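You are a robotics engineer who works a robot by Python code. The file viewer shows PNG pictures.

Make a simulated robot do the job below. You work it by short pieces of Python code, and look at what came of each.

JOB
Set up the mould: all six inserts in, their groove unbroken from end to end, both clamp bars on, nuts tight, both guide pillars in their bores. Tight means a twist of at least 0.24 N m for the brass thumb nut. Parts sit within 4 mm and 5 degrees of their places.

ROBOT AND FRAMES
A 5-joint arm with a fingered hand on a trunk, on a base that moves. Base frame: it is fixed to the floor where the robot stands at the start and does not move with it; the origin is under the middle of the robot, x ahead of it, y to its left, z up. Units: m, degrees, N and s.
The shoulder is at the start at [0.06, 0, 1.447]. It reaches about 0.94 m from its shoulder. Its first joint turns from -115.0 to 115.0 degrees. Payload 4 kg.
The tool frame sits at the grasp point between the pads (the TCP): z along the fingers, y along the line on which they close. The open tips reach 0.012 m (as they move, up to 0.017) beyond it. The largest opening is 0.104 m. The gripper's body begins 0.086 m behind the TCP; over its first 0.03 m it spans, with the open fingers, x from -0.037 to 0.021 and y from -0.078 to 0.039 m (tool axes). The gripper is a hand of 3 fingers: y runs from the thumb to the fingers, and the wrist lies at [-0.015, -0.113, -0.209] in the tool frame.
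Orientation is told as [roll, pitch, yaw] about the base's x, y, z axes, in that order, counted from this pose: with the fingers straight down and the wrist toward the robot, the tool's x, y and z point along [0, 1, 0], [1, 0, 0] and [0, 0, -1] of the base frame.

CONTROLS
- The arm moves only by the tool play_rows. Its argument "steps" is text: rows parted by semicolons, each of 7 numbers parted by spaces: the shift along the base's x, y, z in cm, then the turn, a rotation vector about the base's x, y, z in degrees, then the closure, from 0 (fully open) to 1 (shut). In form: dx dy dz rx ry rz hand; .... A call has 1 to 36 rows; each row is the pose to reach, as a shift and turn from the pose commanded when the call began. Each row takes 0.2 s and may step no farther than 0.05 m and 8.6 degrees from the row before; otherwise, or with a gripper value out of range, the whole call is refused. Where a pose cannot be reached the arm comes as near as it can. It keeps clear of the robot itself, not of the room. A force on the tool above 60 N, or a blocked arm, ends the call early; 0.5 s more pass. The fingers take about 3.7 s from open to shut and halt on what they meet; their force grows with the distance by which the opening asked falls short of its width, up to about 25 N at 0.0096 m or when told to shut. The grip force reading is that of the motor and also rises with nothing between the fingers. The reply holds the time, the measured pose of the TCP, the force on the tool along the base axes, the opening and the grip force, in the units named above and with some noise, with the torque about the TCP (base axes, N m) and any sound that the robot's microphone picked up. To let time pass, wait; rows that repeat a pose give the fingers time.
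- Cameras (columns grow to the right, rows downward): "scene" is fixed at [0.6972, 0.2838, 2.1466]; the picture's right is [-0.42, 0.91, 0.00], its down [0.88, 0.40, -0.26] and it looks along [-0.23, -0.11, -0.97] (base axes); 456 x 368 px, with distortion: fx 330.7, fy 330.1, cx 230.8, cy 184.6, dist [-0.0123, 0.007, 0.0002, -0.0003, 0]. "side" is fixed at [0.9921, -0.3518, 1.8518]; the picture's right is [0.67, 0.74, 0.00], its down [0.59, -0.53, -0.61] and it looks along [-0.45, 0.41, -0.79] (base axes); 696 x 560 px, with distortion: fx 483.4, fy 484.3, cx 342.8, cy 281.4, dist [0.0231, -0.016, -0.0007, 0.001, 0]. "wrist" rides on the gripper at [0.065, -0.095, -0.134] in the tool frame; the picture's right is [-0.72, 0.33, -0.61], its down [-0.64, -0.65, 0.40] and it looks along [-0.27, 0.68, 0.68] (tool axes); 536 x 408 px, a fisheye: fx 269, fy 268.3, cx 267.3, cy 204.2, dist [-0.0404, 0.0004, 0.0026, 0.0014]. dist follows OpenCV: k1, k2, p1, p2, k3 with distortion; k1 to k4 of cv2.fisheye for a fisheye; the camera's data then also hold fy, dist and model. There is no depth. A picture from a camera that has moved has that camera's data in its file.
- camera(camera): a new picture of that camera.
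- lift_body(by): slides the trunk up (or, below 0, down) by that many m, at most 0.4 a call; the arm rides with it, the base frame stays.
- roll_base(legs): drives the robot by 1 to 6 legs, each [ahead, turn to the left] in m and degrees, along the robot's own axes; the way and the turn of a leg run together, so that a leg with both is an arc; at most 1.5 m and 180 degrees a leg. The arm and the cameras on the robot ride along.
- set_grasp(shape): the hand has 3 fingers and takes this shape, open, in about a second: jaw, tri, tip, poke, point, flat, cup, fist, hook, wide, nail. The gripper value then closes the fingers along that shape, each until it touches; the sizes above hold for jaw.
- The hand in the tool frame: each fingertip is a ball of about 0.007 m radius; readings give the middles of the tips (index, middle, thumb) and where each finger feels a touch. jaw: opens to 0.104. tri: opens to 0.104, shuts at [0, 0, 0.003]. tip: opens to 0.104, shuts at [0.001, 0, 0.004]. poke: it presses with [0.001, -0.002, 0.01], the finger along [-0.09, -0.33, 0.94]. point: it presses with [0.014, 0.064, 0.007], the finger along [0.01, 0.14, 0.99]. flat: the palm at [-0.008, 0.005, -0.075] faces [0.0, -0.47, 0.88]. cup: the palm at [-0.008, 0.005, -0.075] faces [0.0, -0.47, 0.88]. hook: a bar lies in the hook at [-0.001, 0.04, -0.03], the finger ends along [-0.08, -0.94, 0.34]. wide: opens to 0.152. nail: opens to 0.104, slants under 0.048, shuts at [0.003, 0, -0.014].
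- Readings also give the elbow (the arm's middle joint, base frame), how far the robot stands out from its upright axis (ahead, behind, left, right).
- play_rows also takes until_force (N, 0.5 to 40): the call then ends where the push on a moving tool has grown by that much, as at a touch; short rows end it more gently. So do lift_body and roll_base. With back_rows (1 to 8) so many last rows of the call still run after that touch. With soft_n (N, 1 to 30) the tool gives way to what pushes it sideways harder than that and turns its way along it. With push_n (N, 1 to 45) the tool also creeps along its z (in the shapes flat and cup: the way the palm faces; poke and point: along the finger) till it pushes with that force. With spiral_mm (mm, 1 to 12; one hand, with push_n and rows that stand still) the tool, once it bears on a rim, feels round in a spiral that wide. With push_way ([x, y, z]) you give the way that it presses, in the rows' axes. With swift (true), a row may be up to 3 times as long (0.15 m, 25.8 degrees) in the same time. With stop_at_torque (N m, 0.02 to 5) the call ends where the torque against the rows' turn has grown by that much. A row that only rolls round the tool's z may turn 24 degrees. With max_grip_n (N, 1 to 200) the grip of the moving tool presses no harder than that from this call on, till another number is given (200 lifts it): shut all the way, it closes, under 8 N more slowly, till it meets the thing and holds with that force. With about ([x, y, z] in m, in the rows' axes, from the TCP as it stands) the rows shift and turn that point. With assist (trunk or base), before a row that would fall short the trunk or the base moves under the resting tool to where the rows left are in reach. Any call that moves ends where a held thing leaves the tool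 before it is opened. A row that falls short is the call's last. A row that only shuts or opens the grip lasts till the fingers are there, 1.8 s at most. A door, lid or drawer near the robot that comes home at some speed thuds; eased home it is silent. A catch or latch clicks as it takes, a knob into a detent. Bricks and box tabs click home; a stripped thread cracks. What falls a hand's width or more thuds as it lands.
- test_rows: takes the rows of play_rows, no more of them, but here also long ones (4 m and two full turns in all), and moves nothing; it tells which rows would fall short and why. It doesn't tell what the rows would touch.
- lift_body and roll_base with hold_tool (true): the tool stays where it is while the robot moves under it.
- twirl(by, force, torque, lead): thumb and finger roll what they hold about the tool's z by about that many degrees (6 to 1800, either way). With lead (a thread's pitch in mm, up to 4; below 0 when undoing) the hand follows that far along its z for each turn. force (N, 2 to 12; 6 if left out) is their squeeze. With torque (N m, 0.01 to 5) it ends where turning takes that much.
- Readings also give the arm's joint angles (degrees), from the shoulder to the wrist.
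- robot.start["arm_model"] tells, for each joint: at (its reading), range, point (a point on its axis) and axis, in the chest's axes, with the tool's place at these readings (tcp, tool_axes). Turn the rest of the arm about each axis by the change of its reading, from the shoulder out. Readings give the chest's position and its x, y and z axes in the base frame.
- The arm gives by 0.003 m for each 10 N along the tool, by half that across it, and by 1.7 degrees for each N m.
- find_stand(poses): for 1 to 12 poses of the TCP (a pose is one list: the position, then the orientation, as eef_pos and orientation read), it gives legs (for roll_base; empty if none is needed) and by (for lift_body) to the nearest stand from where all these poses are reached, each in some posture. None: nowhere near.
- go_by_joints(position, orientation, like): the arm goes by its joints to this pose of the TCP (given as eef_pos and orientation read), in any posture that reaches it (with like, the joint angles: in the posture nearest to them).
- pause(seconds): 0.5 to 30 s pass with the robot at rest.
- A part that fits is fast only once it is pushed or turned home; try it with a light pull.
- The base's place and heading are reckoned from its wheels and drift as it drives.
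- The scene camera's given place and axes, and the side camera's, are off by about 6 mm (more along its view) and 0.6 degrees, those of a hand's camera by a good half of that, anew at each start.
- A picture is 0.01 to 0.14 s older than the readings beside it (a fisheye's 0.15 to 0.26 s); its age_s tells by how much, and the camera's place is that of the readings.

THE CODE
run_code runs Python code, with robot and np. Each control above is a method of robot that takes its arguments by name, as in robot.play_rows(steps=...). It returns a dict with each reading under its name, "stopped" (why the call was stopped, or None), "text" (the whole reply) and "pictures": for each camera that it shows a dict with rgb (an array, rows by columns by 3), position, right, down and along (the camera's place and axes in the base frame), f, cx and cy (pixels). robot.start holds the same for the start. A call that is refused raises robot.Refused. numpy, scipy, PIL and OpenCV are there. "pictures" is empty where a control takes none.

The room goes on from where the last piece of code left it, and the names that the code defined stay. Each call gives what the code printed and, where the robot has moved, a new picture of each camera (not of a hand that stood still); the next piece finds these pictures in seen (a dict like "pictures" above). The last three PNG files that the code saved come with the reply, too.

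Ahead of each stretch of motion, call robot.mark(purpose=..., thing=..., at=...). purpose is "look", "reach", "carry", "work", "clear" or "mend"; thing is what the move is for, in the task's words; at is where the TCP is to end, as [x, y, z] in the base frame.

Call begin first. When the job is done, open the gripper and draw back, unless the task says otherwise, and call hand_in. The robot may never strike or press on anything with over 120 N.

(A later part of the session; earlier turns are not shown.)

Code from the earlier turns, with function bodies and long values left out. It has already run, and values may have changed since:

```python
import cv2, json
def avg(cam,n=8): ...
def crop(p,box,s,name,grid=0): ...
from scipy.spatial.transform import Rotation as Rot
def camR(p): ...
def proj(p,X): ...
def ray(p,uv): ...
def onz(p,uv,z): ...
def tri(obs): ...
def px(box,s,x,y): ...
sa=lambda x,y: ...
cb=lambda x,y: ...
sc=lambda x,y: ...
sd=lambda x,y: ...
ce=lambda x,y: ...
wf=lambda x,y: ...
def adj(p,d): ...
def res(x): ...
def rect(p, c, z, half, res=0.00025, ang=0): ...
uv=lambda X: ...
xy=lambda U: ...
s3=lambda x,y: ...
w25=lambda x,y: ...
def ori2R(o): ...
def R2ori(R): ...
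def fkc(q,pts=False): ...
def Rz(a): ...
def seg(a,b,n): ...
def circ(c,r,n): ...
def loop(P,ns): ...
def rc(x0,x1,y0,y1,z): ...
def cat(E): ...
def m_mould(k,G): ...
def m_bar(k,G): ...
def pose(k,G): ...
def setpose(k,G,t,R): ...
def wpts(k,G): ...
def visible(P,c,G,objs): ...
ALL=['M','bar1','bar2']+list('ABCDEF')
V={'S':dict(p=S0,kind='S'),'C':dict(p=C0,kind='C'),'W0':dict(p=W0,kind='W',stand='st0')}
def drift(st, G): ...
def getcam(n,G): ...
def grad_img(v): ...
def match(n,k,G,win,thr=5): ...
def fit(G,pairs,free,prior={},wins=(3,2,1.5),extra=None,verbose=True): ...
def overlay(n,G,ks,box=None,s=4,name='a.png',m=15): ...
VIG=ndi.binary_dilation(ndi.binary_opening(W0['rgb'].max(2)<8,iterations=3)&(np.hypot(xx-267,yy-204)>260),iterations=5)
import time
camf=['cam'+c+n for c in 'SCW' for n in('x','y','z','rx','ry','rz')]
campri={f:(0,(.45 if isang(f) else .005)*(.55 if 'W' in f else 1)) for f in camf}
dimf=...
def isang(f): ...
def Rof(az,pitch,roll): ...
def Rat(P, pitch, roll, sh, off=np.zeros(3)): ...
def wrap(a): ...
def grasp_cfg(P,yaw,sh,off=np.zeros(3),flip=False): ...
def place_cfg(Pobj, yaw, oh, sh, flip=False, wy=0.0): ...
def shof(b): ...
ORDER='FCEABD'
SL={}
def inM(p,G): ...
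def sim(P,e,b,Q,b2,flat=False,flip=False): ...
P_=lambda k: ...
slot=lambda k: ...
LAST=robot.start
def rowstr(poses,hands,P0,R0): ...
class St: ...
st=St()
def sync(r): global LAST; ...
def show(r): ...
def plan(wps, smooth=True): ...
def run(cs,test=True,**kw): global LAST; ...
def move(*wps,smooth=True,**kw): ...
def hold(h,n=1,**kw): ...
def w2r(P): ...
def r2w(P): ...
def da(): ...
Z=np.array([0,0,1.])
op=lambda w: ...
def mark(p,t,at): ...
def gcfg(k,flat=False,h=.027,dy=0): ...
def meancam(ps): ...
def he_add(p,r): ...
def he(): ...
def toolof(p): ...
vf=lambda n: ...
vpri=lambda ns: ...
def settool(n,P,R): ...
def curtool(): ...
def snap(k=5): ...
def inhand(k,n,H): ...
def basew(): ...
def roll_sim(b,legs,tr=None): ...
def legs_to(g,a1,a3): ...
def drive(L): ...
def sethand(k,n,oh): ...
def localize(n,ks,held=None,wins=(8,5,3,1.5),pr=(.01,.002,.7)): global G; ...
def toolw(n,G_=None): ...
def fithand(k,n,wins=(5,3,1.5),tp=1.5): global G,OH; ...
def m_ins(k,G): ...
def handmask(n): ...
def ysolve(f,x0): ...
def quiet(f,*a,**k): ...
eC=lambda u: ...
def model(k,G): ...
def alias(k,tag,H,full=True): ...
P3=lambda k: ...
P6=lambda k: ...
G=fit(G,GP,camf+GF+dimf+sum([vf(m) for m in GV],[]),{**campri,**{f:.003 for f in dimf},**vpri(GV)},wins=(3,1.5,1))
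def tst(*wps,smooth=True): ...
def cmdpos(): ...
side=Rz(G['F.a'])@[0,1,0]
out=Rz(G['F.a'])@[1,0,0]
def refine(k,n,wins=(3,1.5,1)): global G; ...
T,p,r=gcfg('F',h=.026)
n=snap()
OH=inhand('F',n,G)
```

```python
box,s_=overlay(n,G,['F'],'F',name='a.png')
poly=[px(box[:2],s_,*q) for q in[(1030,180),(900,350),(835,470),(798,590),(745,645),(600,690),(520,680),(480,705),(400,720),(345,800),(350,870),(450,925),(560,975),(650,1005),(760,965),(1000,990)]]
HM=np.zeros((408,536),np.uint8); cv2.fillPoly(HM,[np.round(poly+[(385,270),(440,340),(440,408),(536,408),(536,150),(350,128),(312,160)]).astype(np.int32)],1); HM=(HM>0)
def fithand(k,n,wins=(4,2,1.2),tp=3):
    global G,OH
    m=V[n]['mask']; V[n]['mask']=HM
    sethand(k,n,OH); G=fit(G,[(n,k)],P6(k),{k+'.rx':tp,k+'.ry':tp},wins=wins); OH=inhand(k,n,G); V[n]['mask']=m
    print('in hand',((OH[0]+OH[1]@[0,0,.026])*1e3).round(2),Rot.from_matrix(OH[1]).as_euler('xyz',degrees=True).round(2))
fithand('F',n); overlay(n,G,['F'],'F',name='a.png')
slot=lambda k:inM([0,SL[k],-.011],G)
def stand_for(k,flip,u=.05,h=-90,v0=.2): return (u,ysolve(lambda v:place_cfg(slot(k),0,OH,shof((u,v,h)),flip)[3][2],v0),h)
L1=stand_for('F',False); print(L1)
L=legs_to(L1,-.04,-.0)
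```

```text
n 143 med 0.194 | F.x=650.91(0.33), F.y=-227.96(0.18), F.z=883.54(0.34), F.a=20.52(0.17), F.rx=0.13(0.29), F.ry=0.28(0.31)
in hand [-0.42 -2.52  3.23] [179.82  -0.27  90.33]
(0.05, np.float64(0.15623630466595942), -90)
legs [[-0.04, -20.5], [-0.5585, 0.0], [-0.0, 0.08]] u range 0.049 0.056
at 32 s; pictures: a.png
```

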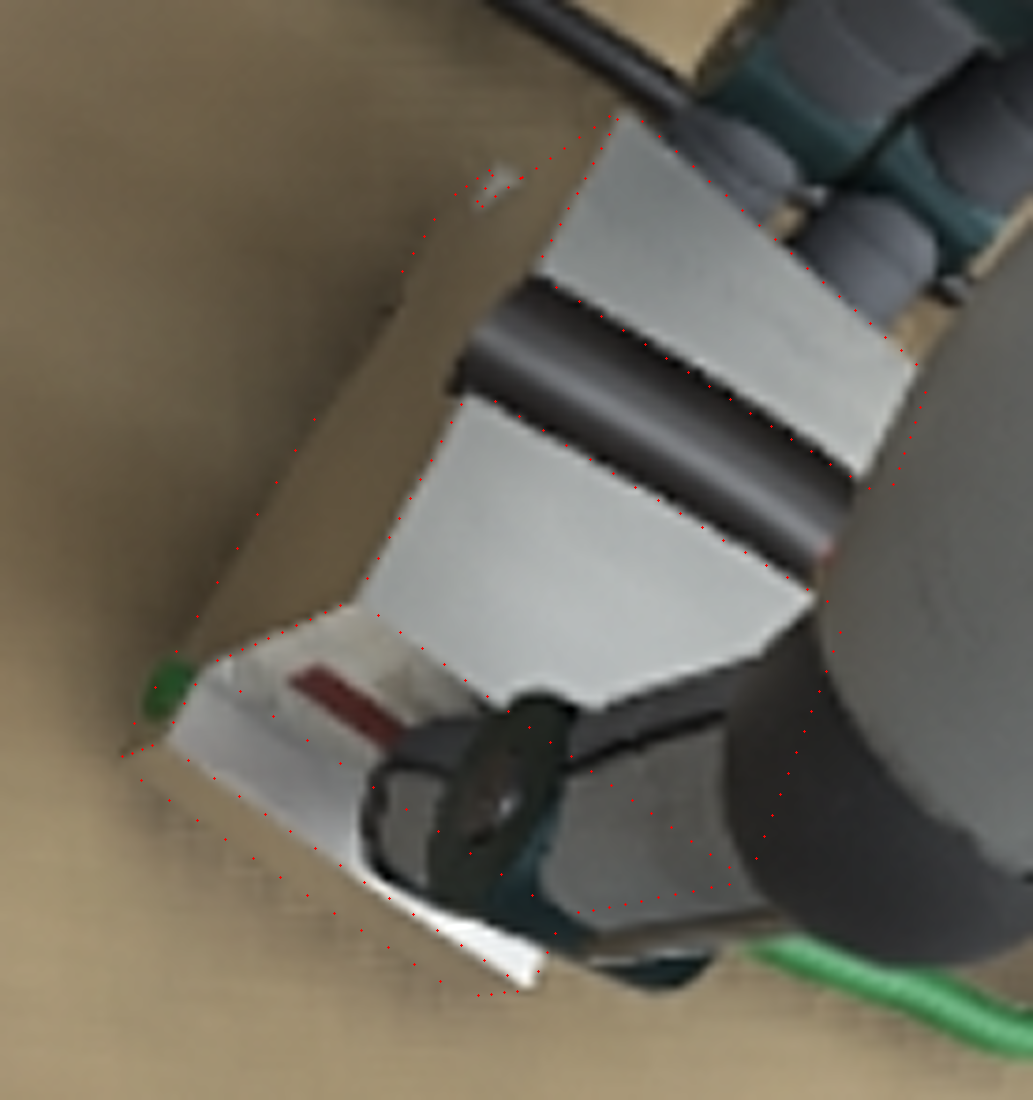

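```python
def carrypose(Tw,goal,z):
    b=basew(); Tc=st.sh*[1,1,0]+Rz(b[2]-goal[2]-da())@(Tw-shof(goal)); Tc[2]=z; return Tc
T2,p2,r2,eu=place_cfg(inM([0,SL['F']+.008,-.011],G),0,OH,shof(L1)); Tc=carrypose(T2,L1,.99); print(uv(Tc))
mark('carry','insert',w2r(T2))
move((st.P+.025*Z,None,None,None,.08),(T+.05*side+.02*out+.05*Z,None,None,None,.15),(Tc,p2,r2,None,.2))
drive([L[0],L[1]])
n=snap(); localize(n,['M'],'F'); fithand('F',n); overlay(n,G,['M','F','B','A'],(0,0,400,408),3,'a.png'); print(basew())
```

```text
[ 0.4945 -0.3111  0.99  ]
t 34.1 pos [0.5834, 0.0304, 0.9913] ori [0.1, 0.1, 56.8] F [-0.4, -0.3, -2.0] T [0.0, -0.02, 0.02] w 0.0453 g 25.0 stop: None
   > touch: [[0.0069, 0.0267, 0.0032], [-0.0111, 0.026, 0.0035], [0.0001, -0.0291, 0.0026]]
   > joints allow a turn about the tool's z of: [0.0, 0.0]
   err mm [-0.1  1.6  1.3] deg [-0.35  0.14 -0.15]
t 38.5 pos [0.3556, 0.3866, 0.9892] ori [0.2, 0.0, 36.0] F [0.2, -0.5, -2.4] T [0.01, 0.0, -0.02] w 0.0449 g 25.5 stop: None
   > touch: [[0.005, 0.0273, 0.004], [-0.0107, 0.0271, 0.0046], [0.0004, -0.029, 0.0035]]
base [  0.0573   0.1521 -90.2785] [-91.7, 65.2, 0.0, 117.5, 0.0, -39.7, 0.2]
n 285 med 0.17 | st2x=4.86(0.65), st2y=-1.61(0.65), st2z=-0.21(0.54), st2a=-0.44(0.13), W7_x=0.01(0.50), W7_y=-0.00(0.50), W7_z=-0.01(0.49), W7_rx=0.09(0.08), W7_ry=0.00(0.09), W7_rz=-0.01(0.12)
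n 149 med 0.167 | F.x=357.95(0.23), F.y=382.88(0.16), F.z=959.39(0.29), F.a=34.37(0.17), F.rx=0.36(0.28), F.ry=0.00(0.24)
in hand [-0.54 -2.57  3.58] [-179.88   -0.05   91.14]
[  0.0609   0.1508 -90.6409]
at 39 s; pictures: scene, wrist, side, a.png
```

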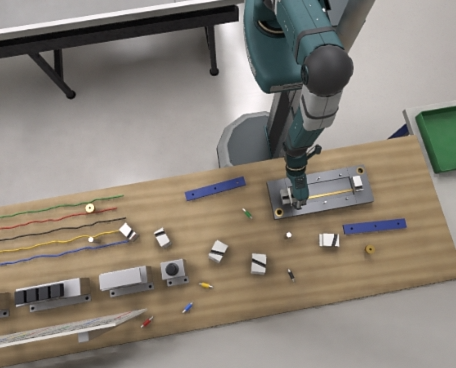

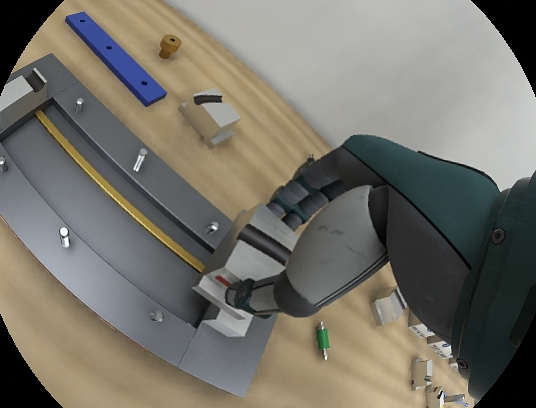

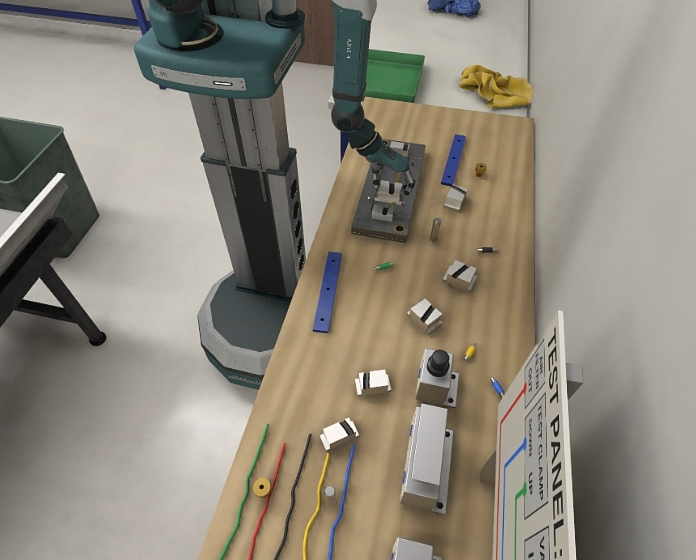

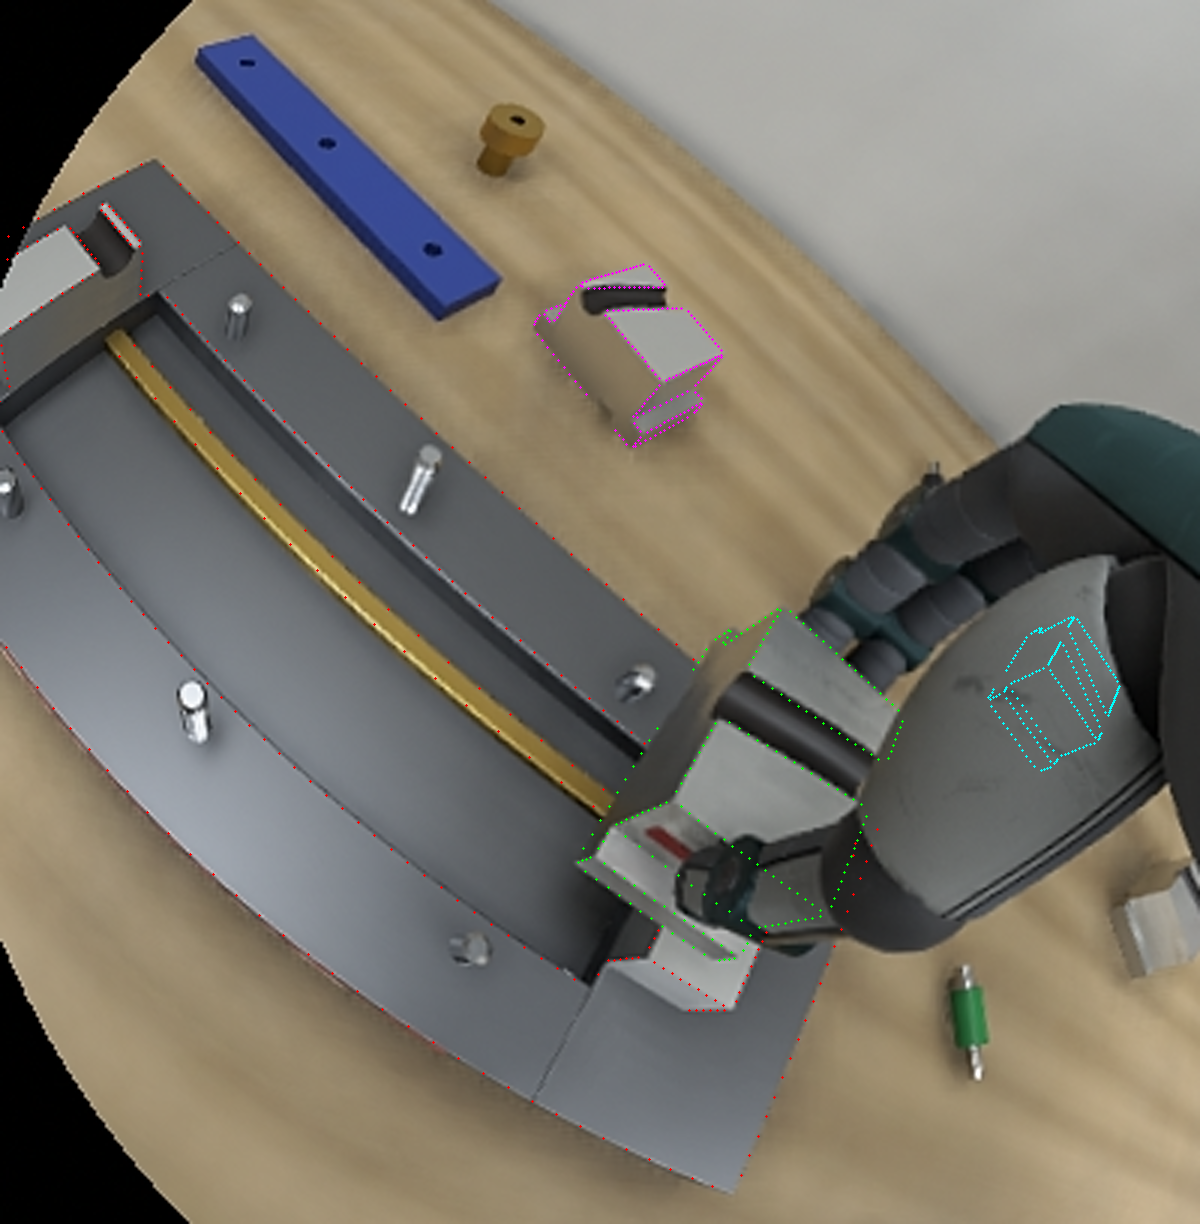

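```python
_mm=m_mould
def m_mould(k,G):
    P,T,B=_mm(k,G); E=[(P,T)]
    for s in(-1,1):
        E+=[circ((s*G['sx'],0,G['sh']),G['sr'],10),seg((s*G['pw2'],-G['pl'],-G['pd']),(s*G['pw2'],G['pl'],-G['pd']),25),seg((-G['pw2'],s*G['pl'],-G['pd']),(G['pw2'],s*G['pl'],-G['pd']),10)]
    return cat(E)+(B,)
G.update(sx=.0485,sh=.028,sr=.003,pw2=.0366,pd=.011)
cam=getcam(n,G); w3=lambda x,y:px((0,0),3,x,y)
def toM(X): t,R=pose('M',G); return (np.array(X)-t)@R
print('bases',toM(onz(cam,[w3(409,507),w3(199,731),w3(234,331),w3(628,689),w3(463,950),w3(12,508)],G['M.z']))*1e3)
for h in(.024,.028,.032): print(h,toM(onz(cam,[w3(431,455),w3(191,695)],G['M.z']+h))*1e3)
for h in(.012,.015,.018): print(h,toM(onz(cam,[w3(240,301),w3(643,679),w3(477,948)],G['M.z']+h))*1e3)
crop(V[n]['p'],(20,20,250,250),5,'a.png')
```

```text
bases [[ 46.5367  -1.3304   0.    ]
 [-48.5949  -1.3812   0.    ]
 [ 47.5624  90.1614   0.    ]
 [ 49.0642 -90.4479   0.    ]
 [-48.2398 -90.1632   0.    ]
 [-48.568   89.2016   0.    ]]
0.024 [[ 49.3043   0.1324  24.    ]
 [-47.8688   0.118   24.    ]]
0.028 [[ 46.4191  -0.9635  28.    ]
 [-48.6634  -0.9776  28.    ]]
0.032 [[ 43.5339  -2.0593  32.    ]
 [-49.4579  -2.0731  32.    ]]
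0.012 [[ 49.4764  91.5387  12.    ]
 [ 47.5631 -90.325   12.    ]
 [-47.7471 -90.6438  12.    ]]
0.015 [[ 47.4411  89.3812  15.    ]
 [ 45.5568 -89.7259  15.    ]
 [-48.3087 -90.0399  15.    ]]
0.018 [[ 45.4058  87.2236  18.    ]
 [ 43.5505 -89.1268  18.    ]
 [-48.8703 -89.4359  18.    ]]
at 39 s; pictures: a.png
```

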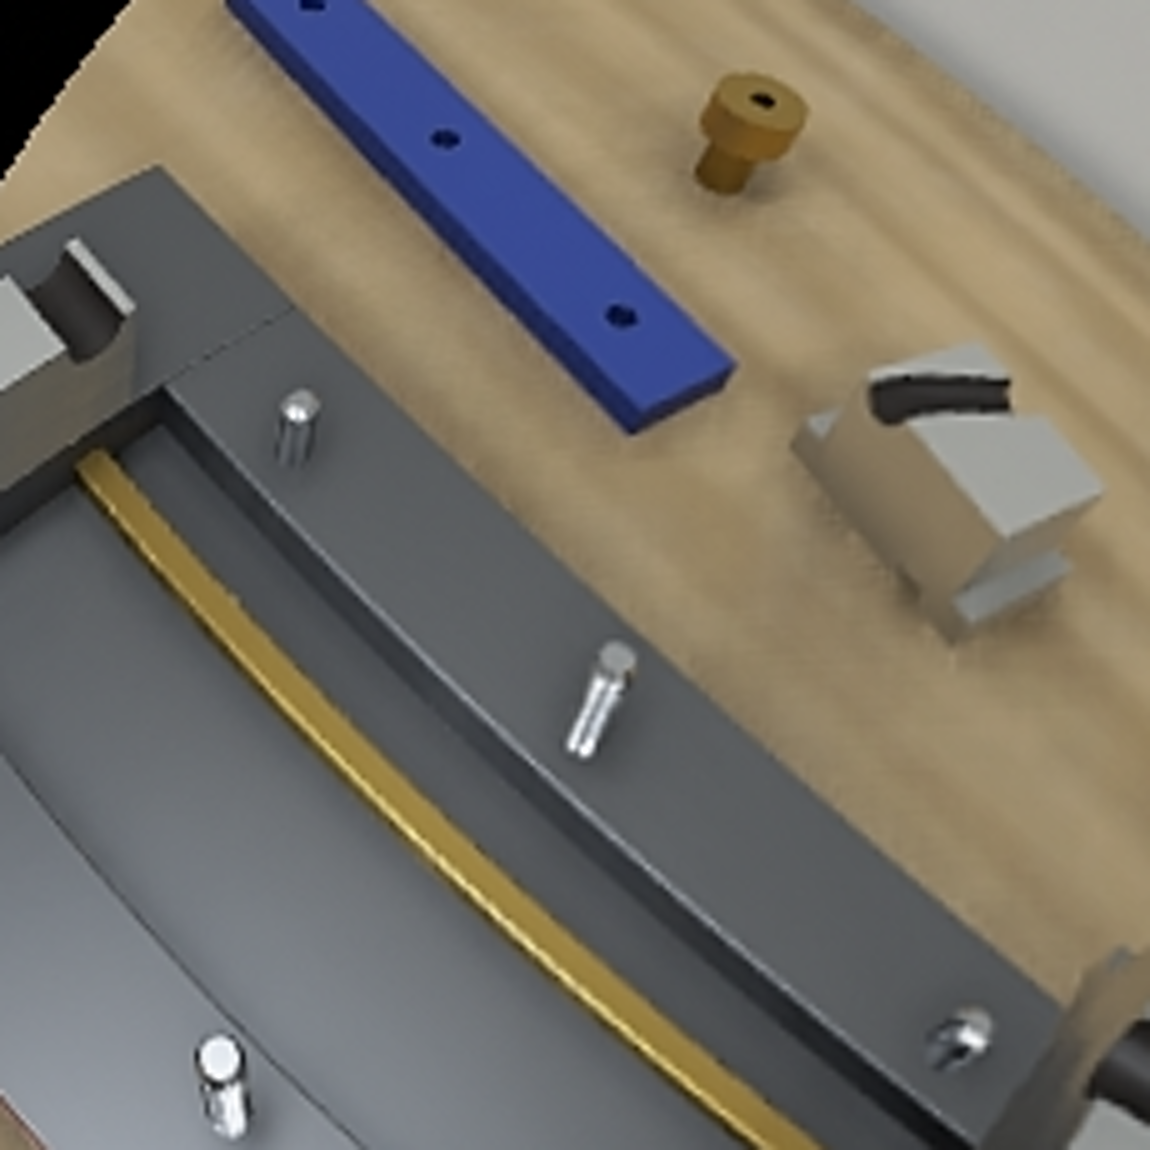

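```python
G.update(sx=.0482,sh=.0255)
G.update({'F#0.x':.652,'F#0.y':-.2275,'F#0.a':20.8}); alias('F','7',G)
ALL0=[k if k not in 'CF' else k+'#0' for k in ALL]
for m in('S','C','W0','W1','W5'): V[m]['objs']=ALL0
V['W7']['objs']=['M','A','bar2','F#7']; V['W7']['mask']=HM|VIG
GP=[(m,k) for m in('S','C','W0') for k in ALL0]+[('W1','B'),('W1','C#0'),('W2','B'),('W2','C#2')]+[('W3',k) for k in V['W3']['objs']]+[('W5',k) for k in('D','E','F#0')]+[('W7',k) for k in V['W7']['objs']]
GV=['W0','W1','W2','W3','W5','W7']
GF=sum([P3(k) for k in ALL0+['C#2']],[])+P6('C#3')+P6('F#7')+['M.z','zt','st1x','st1y','st1a','st2x','st2y','st2a']
G['st1z']=G['st2z']=0; dimf+=['sx','sh','pw2','pd']
t0=time.time()
G=fit(G,GP,camf+GF+dimf+sum([vf(m) for m in GV],[]),{**campri,**{f:.003 for f in dimf},**vpri(GV)},wins=(2,1.2)); print(time.time()-t0)
overlay('W7',G,['M','F#7'],(0,40,320,408),3.5,'a.png')
OH=inhand('F#7','W7',G); print(OH[0], sum(G['w'+k] for k in ORDER))
```

```text
n 8171 med 0.167 | camSx=0.23(2.45), camSy=3.99(2.12), camSz=-1.35(2.44), camSrx=-0.15(0.05), camSry=-0.16(0.06), camSrz=0.13(0.13), camCx=1.58(2.88), camCy=0.86(2.29), camCz=-0.23(2.61), camCrx=-0.01(0.09), camCry=-0.14(0.13), camCrz=0.18(0.13), camWx=1.21(1.40), camWy=2.98(0.92), camWz=-0.53(1.92), camWrx=-0.15(0.11), camWry=-0.33(0.08), camWrz=-0.08(0.09), M.x=284.50(1.04), M.y=468.26(0.86), M.a=35.18(0.13), bar1.x=440.61(1.18), bar1.y=94.69(0.92), bar1.a=40.60(0.14), bar2.x=318.46(1.35), bar2.y=709.48(1.12), bar2.a=30.67(0.15), A.x=442.61(1.22), A.y=569.69(1.00), A.a=292.79(0.27), B.x=633.60(1.29), B.y=362.76(1.06), B.a=199.71(0.16), C#0.x=683.77(1.38), C#0.y=236.13(1.12), C#0.a=132.75(0.20), D.x=697.33(1.57), D.y=0.23(1.26), D.a=236.43(0.22), E.x=731.64(1.76), E.y=-125.43(1.42), E.a=253.09(0.25), F#0.x=652.66(1.82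), F#0.y=-226.98(1.46), F#0.a=20.94(0.19), C#2.x=682.94(1.41), C#2.y=234.67(1.13), C#2.a=132.44(0.29), C#3.x=601.64(1.37), C#3.y=185.39(1.12), C#3.z=990.53(2.27), C#3.a=177.18(0.39), C#3.rx=-0.68(0.32), C#3.ry=-7.38(0.32), F#7.x=357.37(1.08), F#7.y=382.28(0.84), F#7.z=961.04(2.29), F#7.a=34.40(0.22), F#7.rx=0.26(0.29), F#7.ry=0.04(0.27), M.z=913.51(2.27), zt=884.16(2.28), st1x=-0.87(1.32), st1y=0.38(1.20), st1a=-0.11(0.11), st2x=4.48(0.99), st2y=-1.89(0.94), st2a=-0.51(0.15), ia=27.99(0.07), if=36.01(0.09), ih=10.98(0.15), iH=37.11(0.16), g=6.49(0.04), lev=6.12(0.04), wA=43.84(0.24), wB=49.96(0.16), wC=47.18(0.17), wD=36.01(0.17), wE=32.19(0.21), wF=40.11(0.17), mW=74.62(0.16), mL=194.54(0.41), pw=37.32(0.11), pl=125.47(0.32), e0=125.41(0.30), e1=153.63(0.35), ea=28.05(0.12), eh=26.12(0.18), bx=52.19(0.22), by=173.43(0.40), br=9.84(0.15), kx=15.48(0.23), kw=3.73(0.10), kz=-5.87(0.54), barw=18.08(0.07), barl=119.83(0.27), bart=9.24(0.17), barx1=-0.15(0.20), barx2=-0.04(0.26), bary=89.96(0.26), barr=3.99(0.11), sx=47.99(0.20), sh=25.89(0.37), pw2=37.00(0.30), pd=12.42(0.43), W0_x=0.08(0.46), W0_y=0.01(0.46), W0_z=0.06(0.38), W0_rx=0.06(0.07), W0_ry=-0.01(0.07), W0_rz=0.01(0.08), W1_x=-0.13(0.38), W1_y=0.10(0.39), W1_z=-0.27(0.33), W1_rx=-0.02(0.08), W1_ry=0.01(0.09), W1_rz=-0.03(0.09), W2_x=0.03(0.39), W2_y=-0.16(0.39), W2_z=-0.21(0.36), W2_rx=-0.10(0.09), W2_ry=-0.02(0.09), W2_rz=-0.03(0.10), W3_x=0.15(0.48), W3_y=0.15(0.47), W3_z=0.13(0.34), W3_rx=0.00(0.07), W3_ry=-0.01(0.08), W3_rz=-0.08(0.09), W5_x=-0.15(0.48), W5_y=-0.15(0.47), W5_z=0.20(0.35), W5_rx=0.08(0.08), W5_ry=0.02(0.09), W5_rz=0.13(0.09), W7_x=0.00(0.50), W7_y=-0.00(0.50), W7_z=0.12(0.35), W7_rx=0.00(0.07), W7_ry=-0.00(0.08), W7_rz=0.00(0.12)
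27.743303298950195
[-0.0004 -0.0027  0.0283] 0.24929708756393493
at 39 s; pictures: a.png
```

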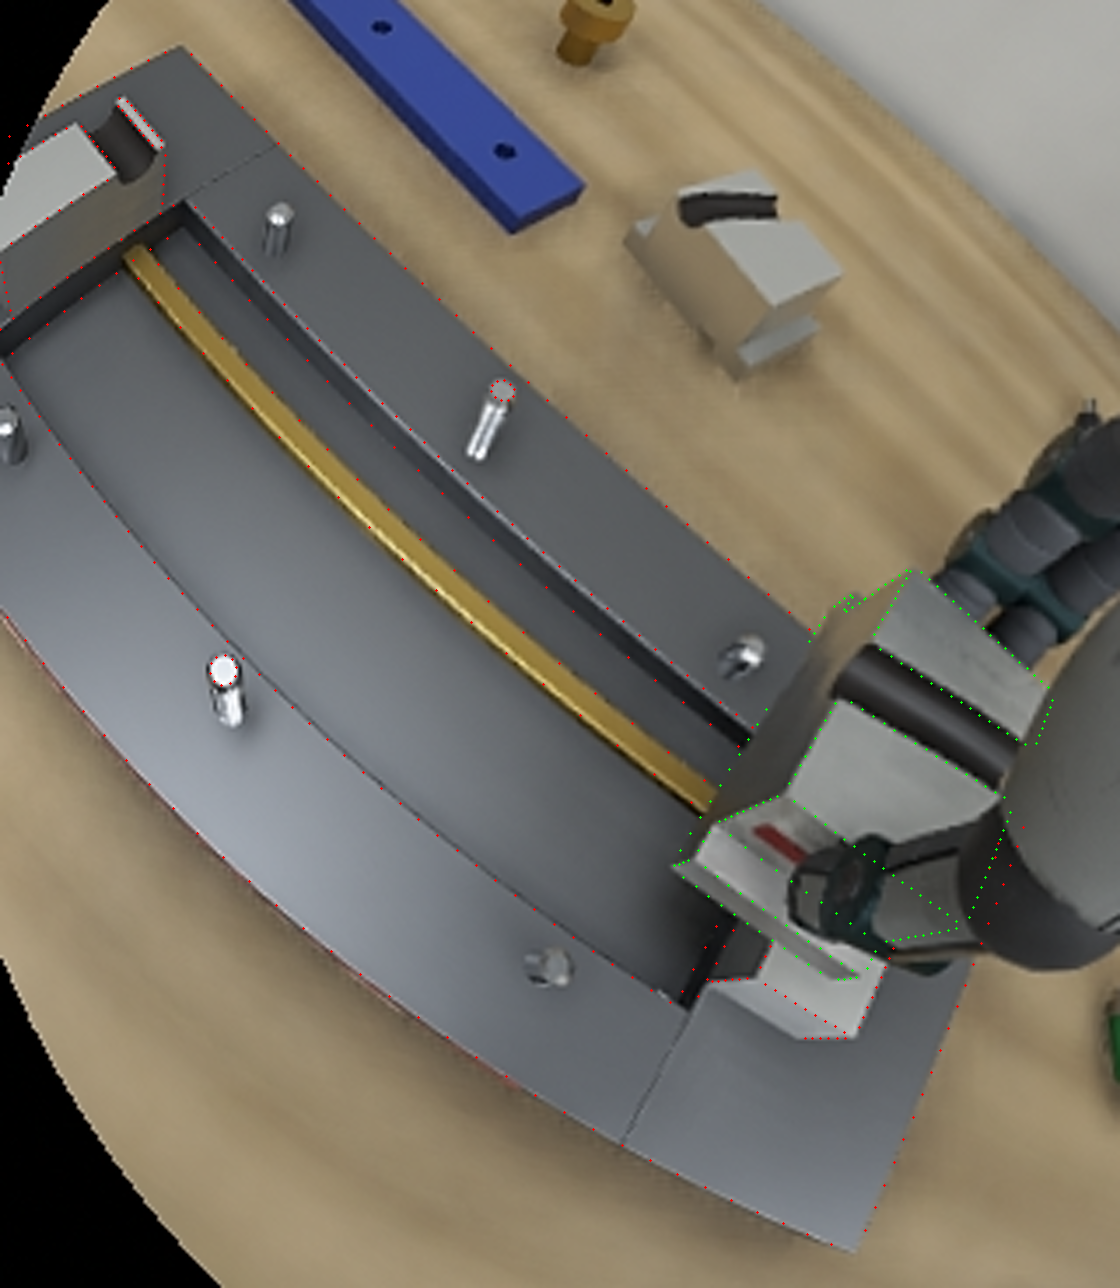

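```python
y=-G['pl']
for k in ORDER: SL[k]=y+G['w'+k]/2; y+=G['w'+k]
print(SL)
INM=[]
def pcfg(pm,flip,wy=1.5):
    T,p,r,eu=place_cfg(w2r(inM(pm,G)),G['M.a']-da(),OH,st.sh,flip,wy); print('plan tilt/yaw',(eu-[0,0,G['M.a']-da()]).round(2),'pitch %.1f roll %.1f'%(p,r)); return T,p,r
def relM(k):
    t,R=pose(k,G); tm,Rm=pose('M',G); return (t-tm)@Rm,Rot.from_matrix(Rm.T@R).as_euler('xyz',degrees=True)
def look(k,wins=(3,1.5,1),pr=(.0015,.001,.15),pic=True,extra=[]):
    n=snap(); V[n]['mask']=V[n]['mask']|HM; localize(n,['M']+extra,k,wins=wins,pr=pr); fithand(k,n); t,e=relM(k); print(k,'in mould mm',(t*1e3).round(2),'slot y %.1f'%(SL.get(k,0)*1e3),'deg',e.round(2))
    if pic: overlay(n,G,['M',k]+[x for x in INM if x!=k],k,name='a.png',m=45)
    return n,t,e
T,p,r=pcfg([0,SL['F']+.005,.004],False)
move((T+.04*Z,p,r,None,.1),(T,None,None,None,.07))
n,t,e=look('F')
```

```text
{'F': np.float64(-0.10541331456805225), 'C': np.float64(-0.061766732190404613), 'E': np.float64(-0.0220813862099676), 'A': np.float64(0.015935376234590945), 'B': np.float64(0.06284006286611185), 'D': np.float64(0.10582526182587312)}
plan tilt/yaw [0.58 0.02 0.17] pitch 143.0 roll 0.8
t 40.3 pos [0.3404, 0.3928, 0.9458] ori [0.6, -0.1, 37.1] F [0.1, -0.3, -2.6] T [0.0, 0.03, 0.03] w 0.0448 g 25.7 stop: None
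   > touch: [[0.0042, 0.027, 0.0046], [-0.0111, 0.0263, 0.0036], [-0.0012, -0.0295, 0.0034]]
   > joints allow a turn about the tool's z of: [0.0, 0.0]
   err mm [-0.2  2.5 -0. ] deg [0.14 0.02 0.19]
n 329 med 0.137 | st2x=5.58(0.53), st2y=-3.14(0.52), st2z=-0.10(0.47), st2a=-0.50(0.10), W8_x=0.12(0.48), W8_y=-0.14(0.47), W8_z=-0.03(0.45), W8_rx=0.06(0.05), W8_ry=-0.02(0.07), W8_rz=-0.01(0.09)
n 149 med 0.188 | F.x=343.74(0.23), F.y=385.96(0.16), F.z=917.39(0.27), F.a=36.71(0.15), F.rx=0.69(0.28), F.ry=0.17(0.25)
in hand [-0.84 -2.58  2.33] [-179.88   -0.29   89.79]
F in mould mm [   1.   -101.4     3.88] slot y -105.4 deg [0.69 0.17 1.53]
at 40 s; pictures: scene, wrist, side, a.png
```

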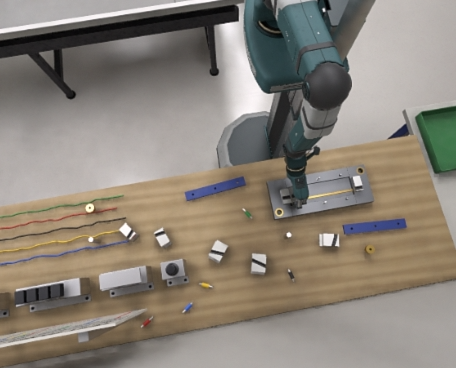

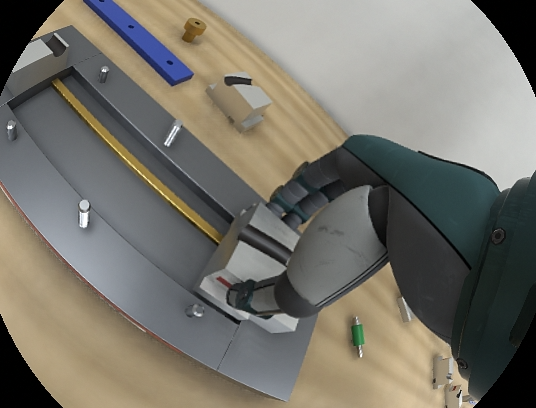

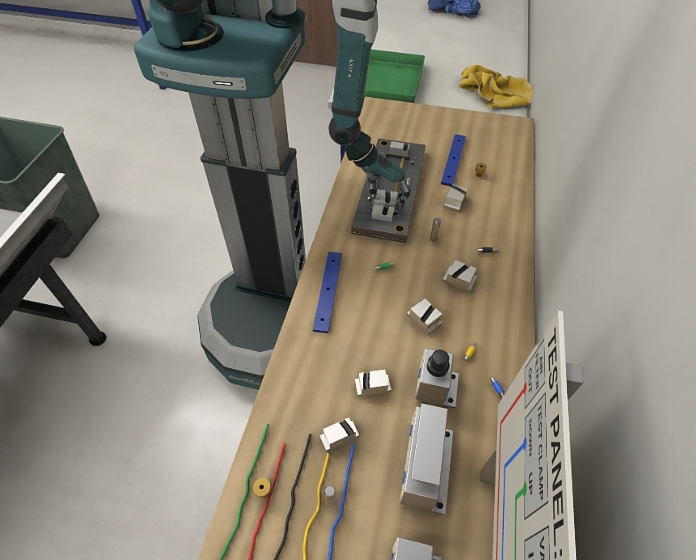

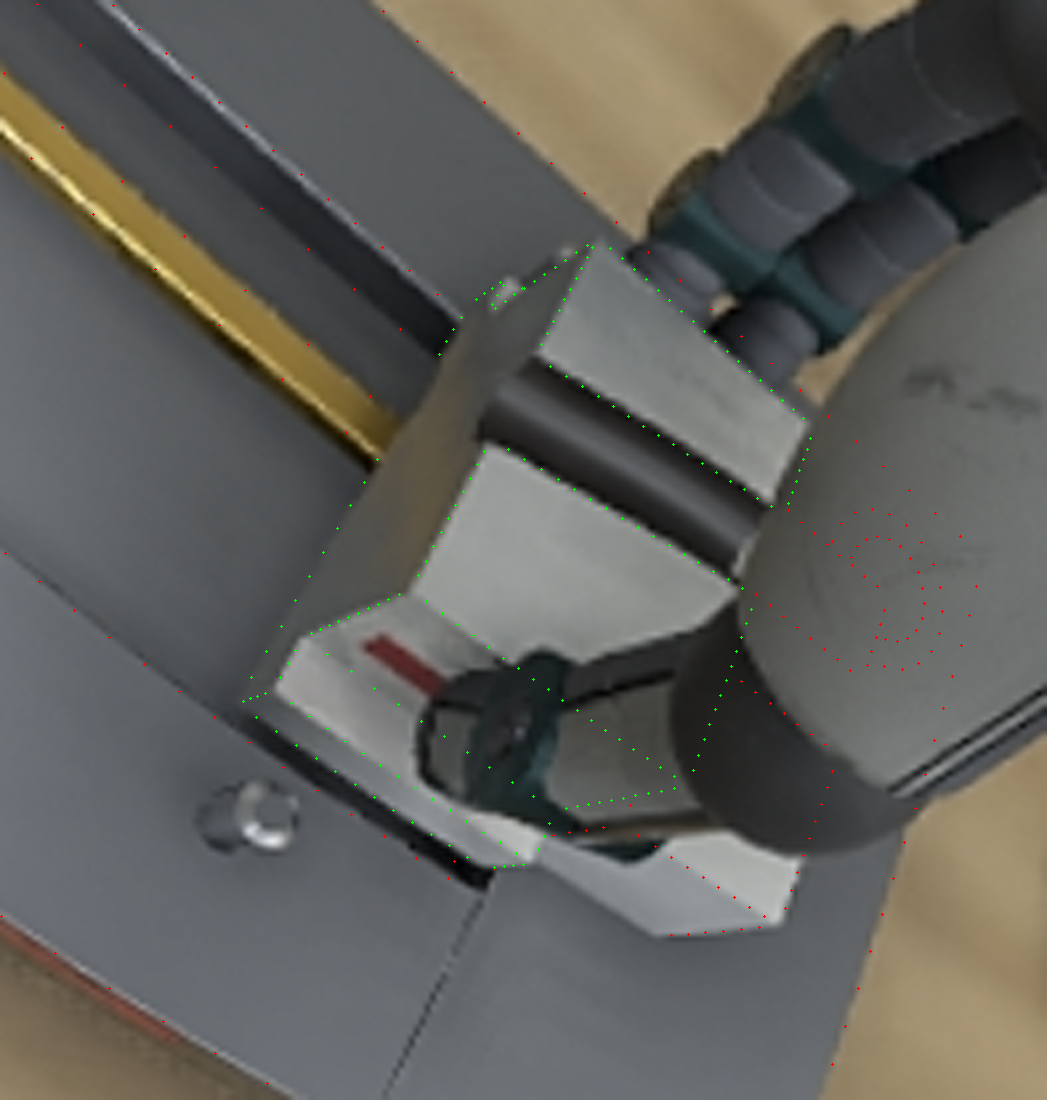

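```python
def setoff(n): st.off=st.P-w2r(toolw(n)[0]); print('off',(st.off*1e3).round(1))
def pcfg(pm,flip,wy=1.5):
    T,p,r,eu=place_cfg(w2r(inM(pm,G)),G['M.a']-da(),OH,st.sh,flip,wy); print('plan tilt/yaw',(eu-[0,0,G['M.a']-da()]).round(2),'pitch %.1f roll %.1f'%(p,r)); return T+st.off,p,r
setoff(n)
T,p,r=pcfg([0,SL['F']+.004,.002],False)
move((T,p,r,None,.01),(T-.016*Z,None,None,None,.015),until_force=5,smooth=False)
print(cmdpos(),st.P)
n,t,e=look('F',wins=(5,3,1.5,1),pr=(.002,.003,.15))
```

```text
off [-0.1 -1.2 -0. ]
plan tilt/yaw [1.38 0.03 0.4 ] pitch 142.7 roll 2.1
t 42.4 pos [0.3409, 0.3908, 0.931] ori [1.1, -0.2, 36.1] F [0.5, 0.8, -0.6] T [0.02, -0.02, -0.02] w 0.0449 g 24.6 stop: stopped in row 7: the force on the tool changed by as much as was asked; the commanded pose now lies on the row's line, as far along as the tool got
   > touch: [[0.0046, 0.0275, 0.0044], [-0.0109, 0.0269, 0.0042], [-0.0004, -0.0298, 0.0032]]
   > joints allow a turn about the tool's z of: [0.0, 0.0]
   > stopped in row 7: the force on the tool changed by as much as was asked; the commanded pose now lies on the row's line, as far along as the tool got
[0.3397 0.3901 0.9316] [0.3409 0.3908 0.931 ]
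n 314 med 0.141 | st2x=5.10(0.54), st2y=-4.34(0.53), st2z=0.03(0.53), st2a=-0.51(0.10), W9_x=-0.03(0.49), W9_y=-0.07(0.49), W9_z=0.00(0.49), W9_rx=0.05(0.05), W9_ry=0.01(0.07), W9_rz=-0.01(0.09)
n 131 med 0.2 | F.x=343.27(0.32), F.y=383.96(0.20), F.z=903.16(0.34), F.a=35.73(0.16), F.rx=0.30(0.31), F.ry=0.39(0.34)
in hand [-0.72 -2.64  1.83] [179.18  -0.61  89.83]
F in mould mm [  -0.53 -102.76  -10.36] slot y -105.4 deg [0.3  0.39 0.55]
at 42 s; pictures: scene, wrist, side, a.png
```

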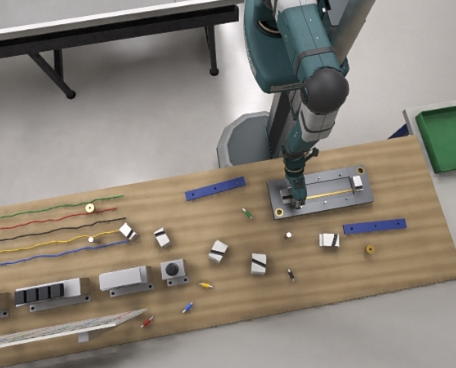

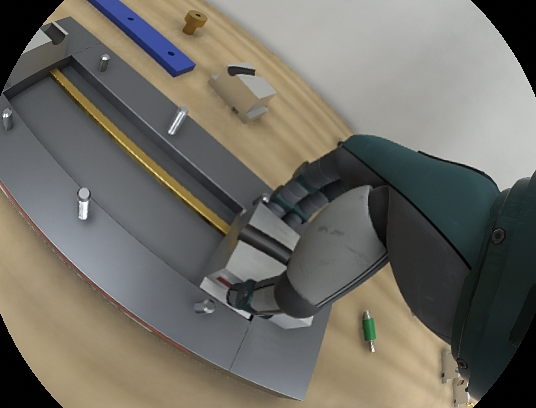

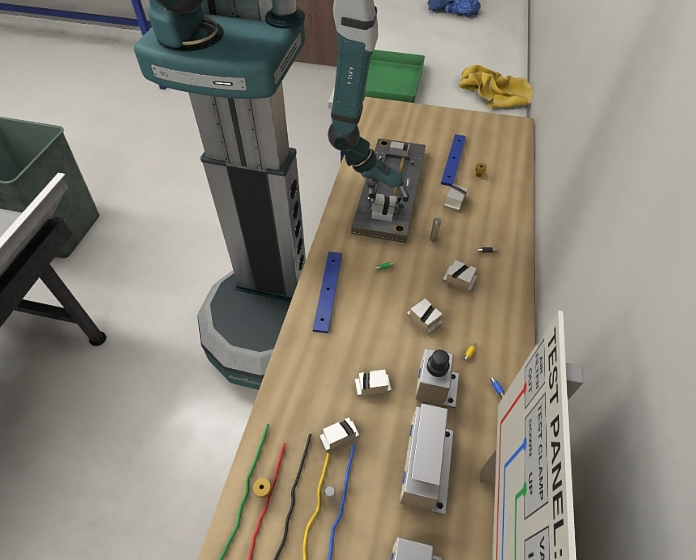

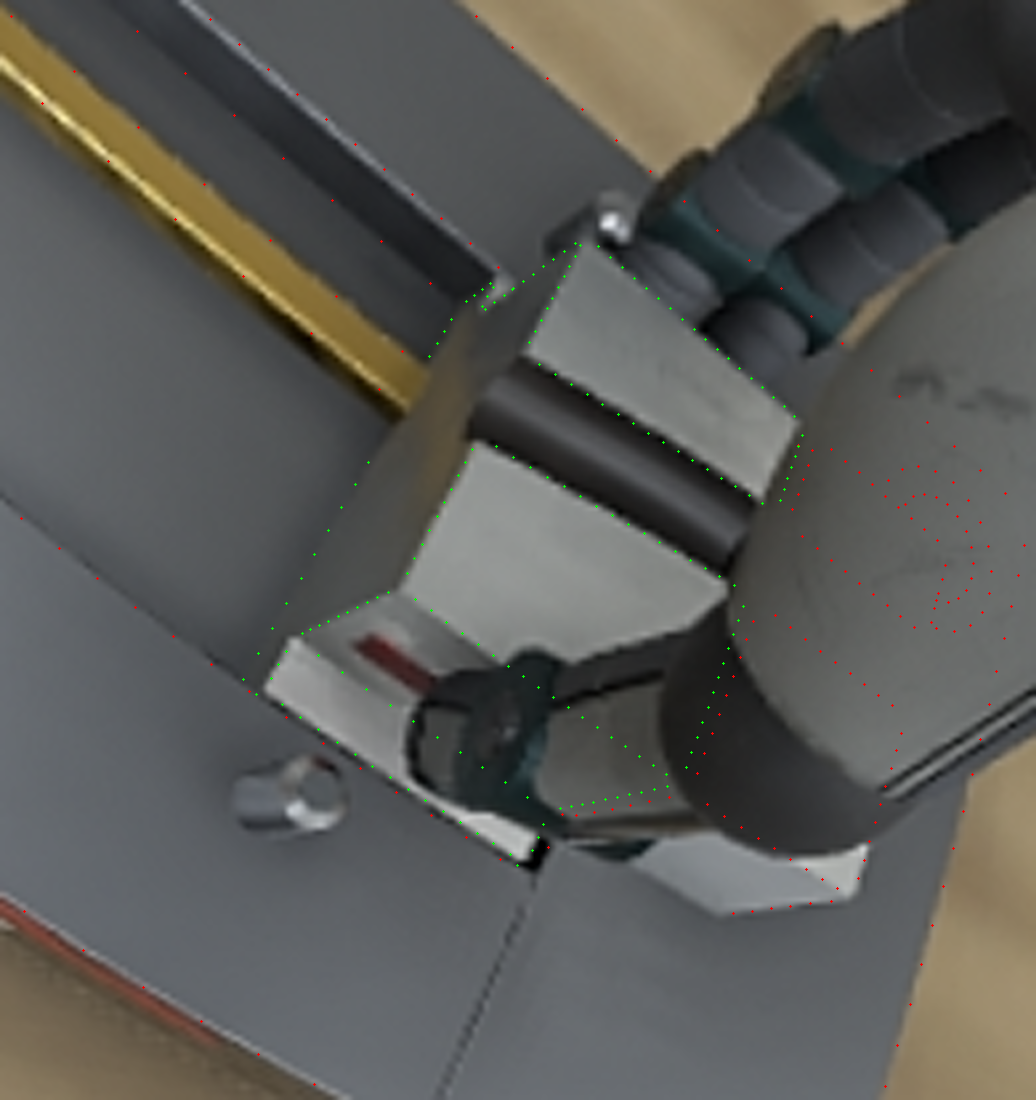

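```python
_sync=sync
def sync(r):
    _sync(r); P=cmdpos()
    if np.linalg.norm(P-st.P)>.004: print('   cmd-meas',((P-st.P)*1e3).round(1))
    st.P=P; st.R=Rat(st.P,st.pitch,st.roll,st.sh)[0]
sync(LAST)
def mdir(v): return Rz(G['M.a']-da())@np.array(v,float)
mark('work','insert',st.P+mdir([0,-.003,0]))
move((st.P+mdir([0.0003,-.006,0]),None,None,None,.008),until_force=5,smooth=False)
n,t,e=look('F',wins=(4,2,1),pr=(.002,.002,.15))
```

```text
t 44.0 pos [0.342, 0.3879, 0.9306] ori [1.4, -0.2, 35.4] F [1.2, 1.0, -2.0] T [0.04, -0.06, 0.06] w 0.0449 g 25.2 stop: stopped in row 4: the force on the tool changed by as much as was asked; the commanded pose now lies on the row's line, as far along as the tool got
   > touch: [[0.0048, 0.027, 0.0036], [-0.0112, 0.0259, 0.0036], [0.0005, -0.029, 0.0038]]
   > joints allow a turn about the tool's z of: [0.0, 0.0]
   > stopped in row 4: the force on the tool changed by as much as was asked; the commanded pose now lies on the row's line, as far along as the tool got
n 303 med 0.159 | st2x=5.34(0.54), st2y=-3.54(0.53), st2z=-0.34(0.52), st2a=-0.44(0.10), W10_x=0.01(0.49), W10_y=0.05(0.49), W10_z=-0.02(0.49), W10_rx=0.07(0.05), W10_ry=-0.04(0.07), W10_rz=0.04(0.09)
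n 131 med 0.216 | F.x=344.63(0.31), F.y=381.77(0.20), F.z=903.19(0.33), F.a=34.79(0.16), F.rx=0.16(0.31), F.ry=0.51(0.34)
in hand [-0.59 -2.8   1.6 ] [178.79  -0.81  90.15]
F in mould mm [  -0.68 -105.33  -10.32] slot y -105.4 deg [ 0.16  0.51 -0.39]
at 44 s; pictures: scene, wrist, side, a.png
```

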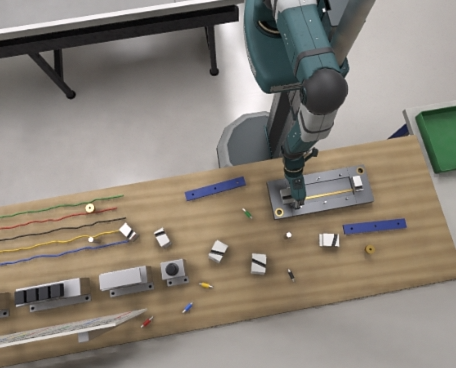

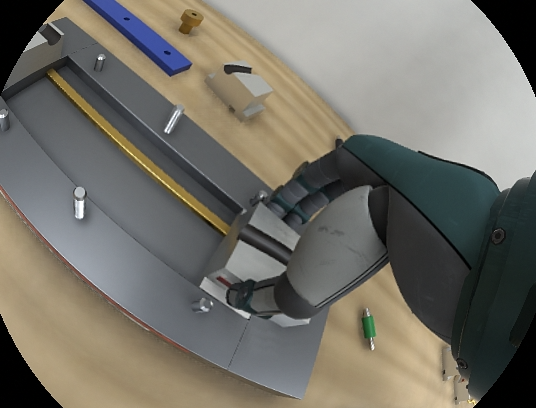

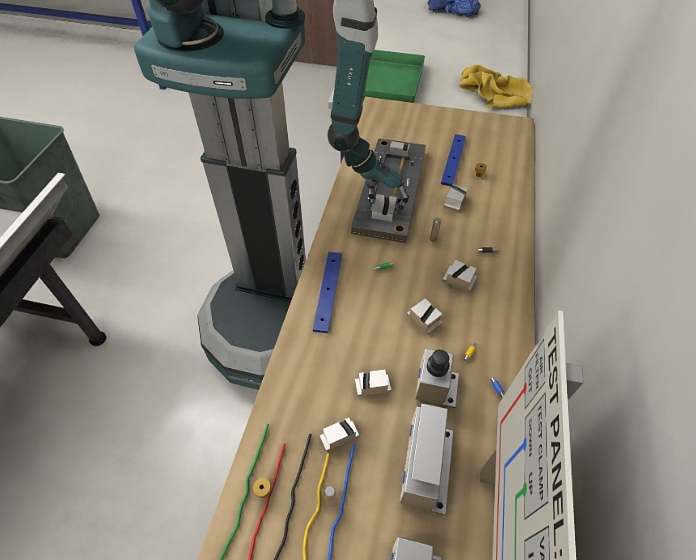

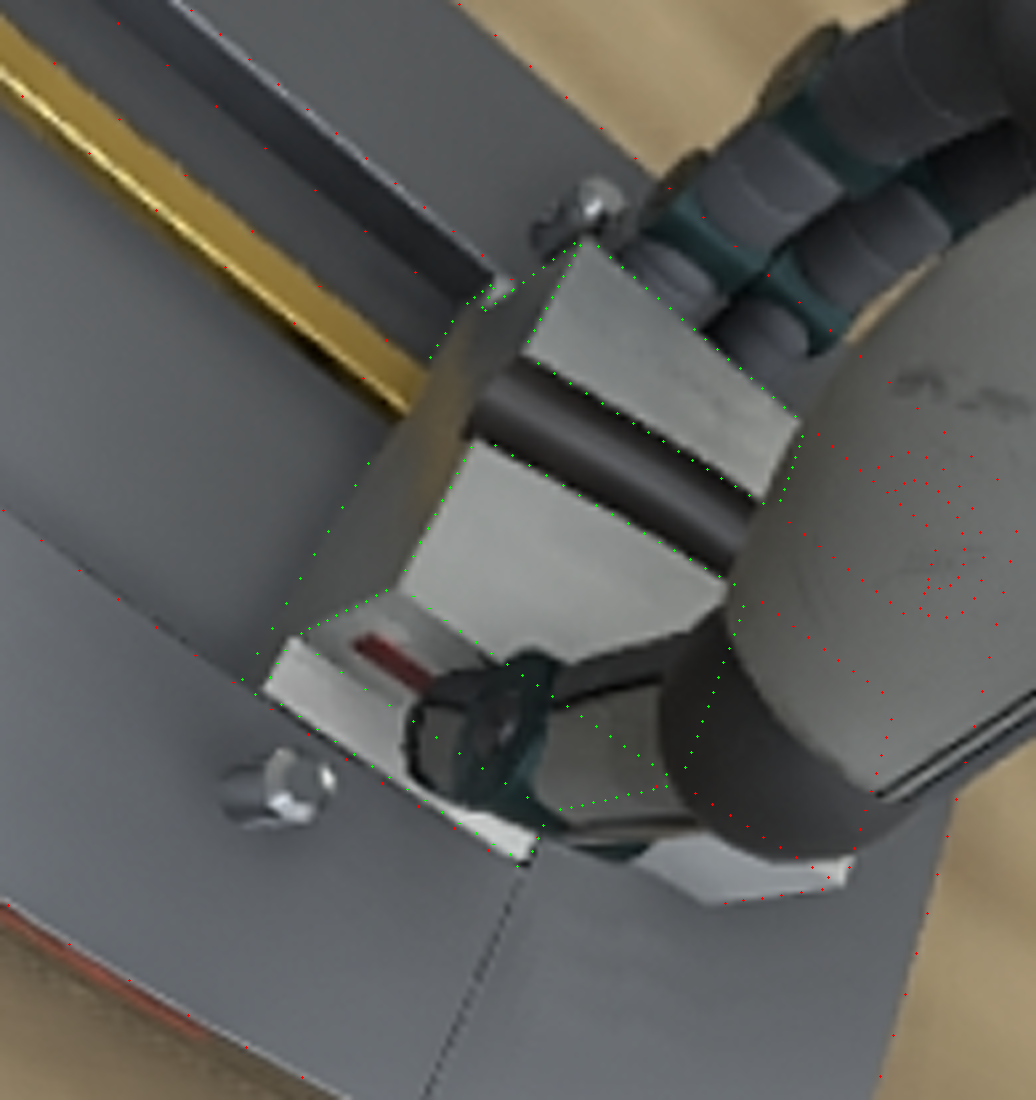

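```python
INM.append('F')
b=basew(); sim(P_('C'),G['C.a'],b,slot('C'),b,flip=True)
mark('clear','insert',st.P+.06*Z)
hold(op(.064))
T,p,r=gcfg('C',h=.026); print(T,p,r)
mark('reach','insert',T)
move((st.P+.07*Z,None,None,None,.15),(T+.085*Z,p,r,op(.078),.22),(T+.035*Z,None,None,None,.12))
n=snap(); localize(n,['C','B','D'],wins=(5,3,1.5),pr=(.003,.002,.2)); refine('C',n); overlay(n,G,['C','B','D'],(0,0,400,408),3,'a.png')
sim(P_('C'),G['C.a'],b,slot('C'),b,flip=True)
```

```text
pick q1 -63 pitch 142 roll 12.9 wr 0.545 d 0.635 | place q1 -102 pitch 218 roll -167.1 wr 0.567 d 0.645 yaw 36.5
t 45.1 pos [0.3413, 0.3864, 0.9301] ori [1.3, -0.2, 35.3] F [0.0, -1.0, 0.1] T [0.0, -0.02, 0.0] w 0.065 g 0.1 stop: None
   > mean force: [0.64, 1.31, -0.16]
   > joints allow a turn about the tool's z of: [0.0, 0.0]
   err mm [-0.7 -0.7 -1.5] deg [-0.    0.05  0.07]
[0.6509 0.2184 0.9147] 142.2749774896403 13.06721732116165
t 48.5 pos [0.651, 0.2158, 0.9488] ori [7.8, -0.2, -2.4] F [0.7, -0.3, -0.2] T [-0.02, 0.02, -0.02] w 0.0772 g 0.0 stop: None
   > joints allow a turn about the tool's z of: [0.0, 0.0]
   err mm [ 0.1 -2.6 -0.9] deg [-0.16 -0.19  0.23]
n 537 med 0.221 | st2x=5.71(0.68), st2y=-3.34(0.76), st2z=-0.39(0.53), st2a=-0.44(0.10), W11_x=0.01(0.49), W11_y=0.01(0.49), W11_z=-0.02(0.49), W11_rx=-0.04(0.05), W11_ry=-0.10(0.10), W11_rz=-0.00(0.10)
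n 150 med 0.15 | C.x=655.53(0.08), C.y=208.81(0.08), C.a=176.98(0.15)
  pick q1 -63 pitch 142 roll 12.5 wr 0.546 d 0.636 | place q1 -102 pitch 218 roll -167.5 wr 0.566 d 0.645 yaw 36.7
at 48 s; pictures: scene, wrist, side, a.png
```

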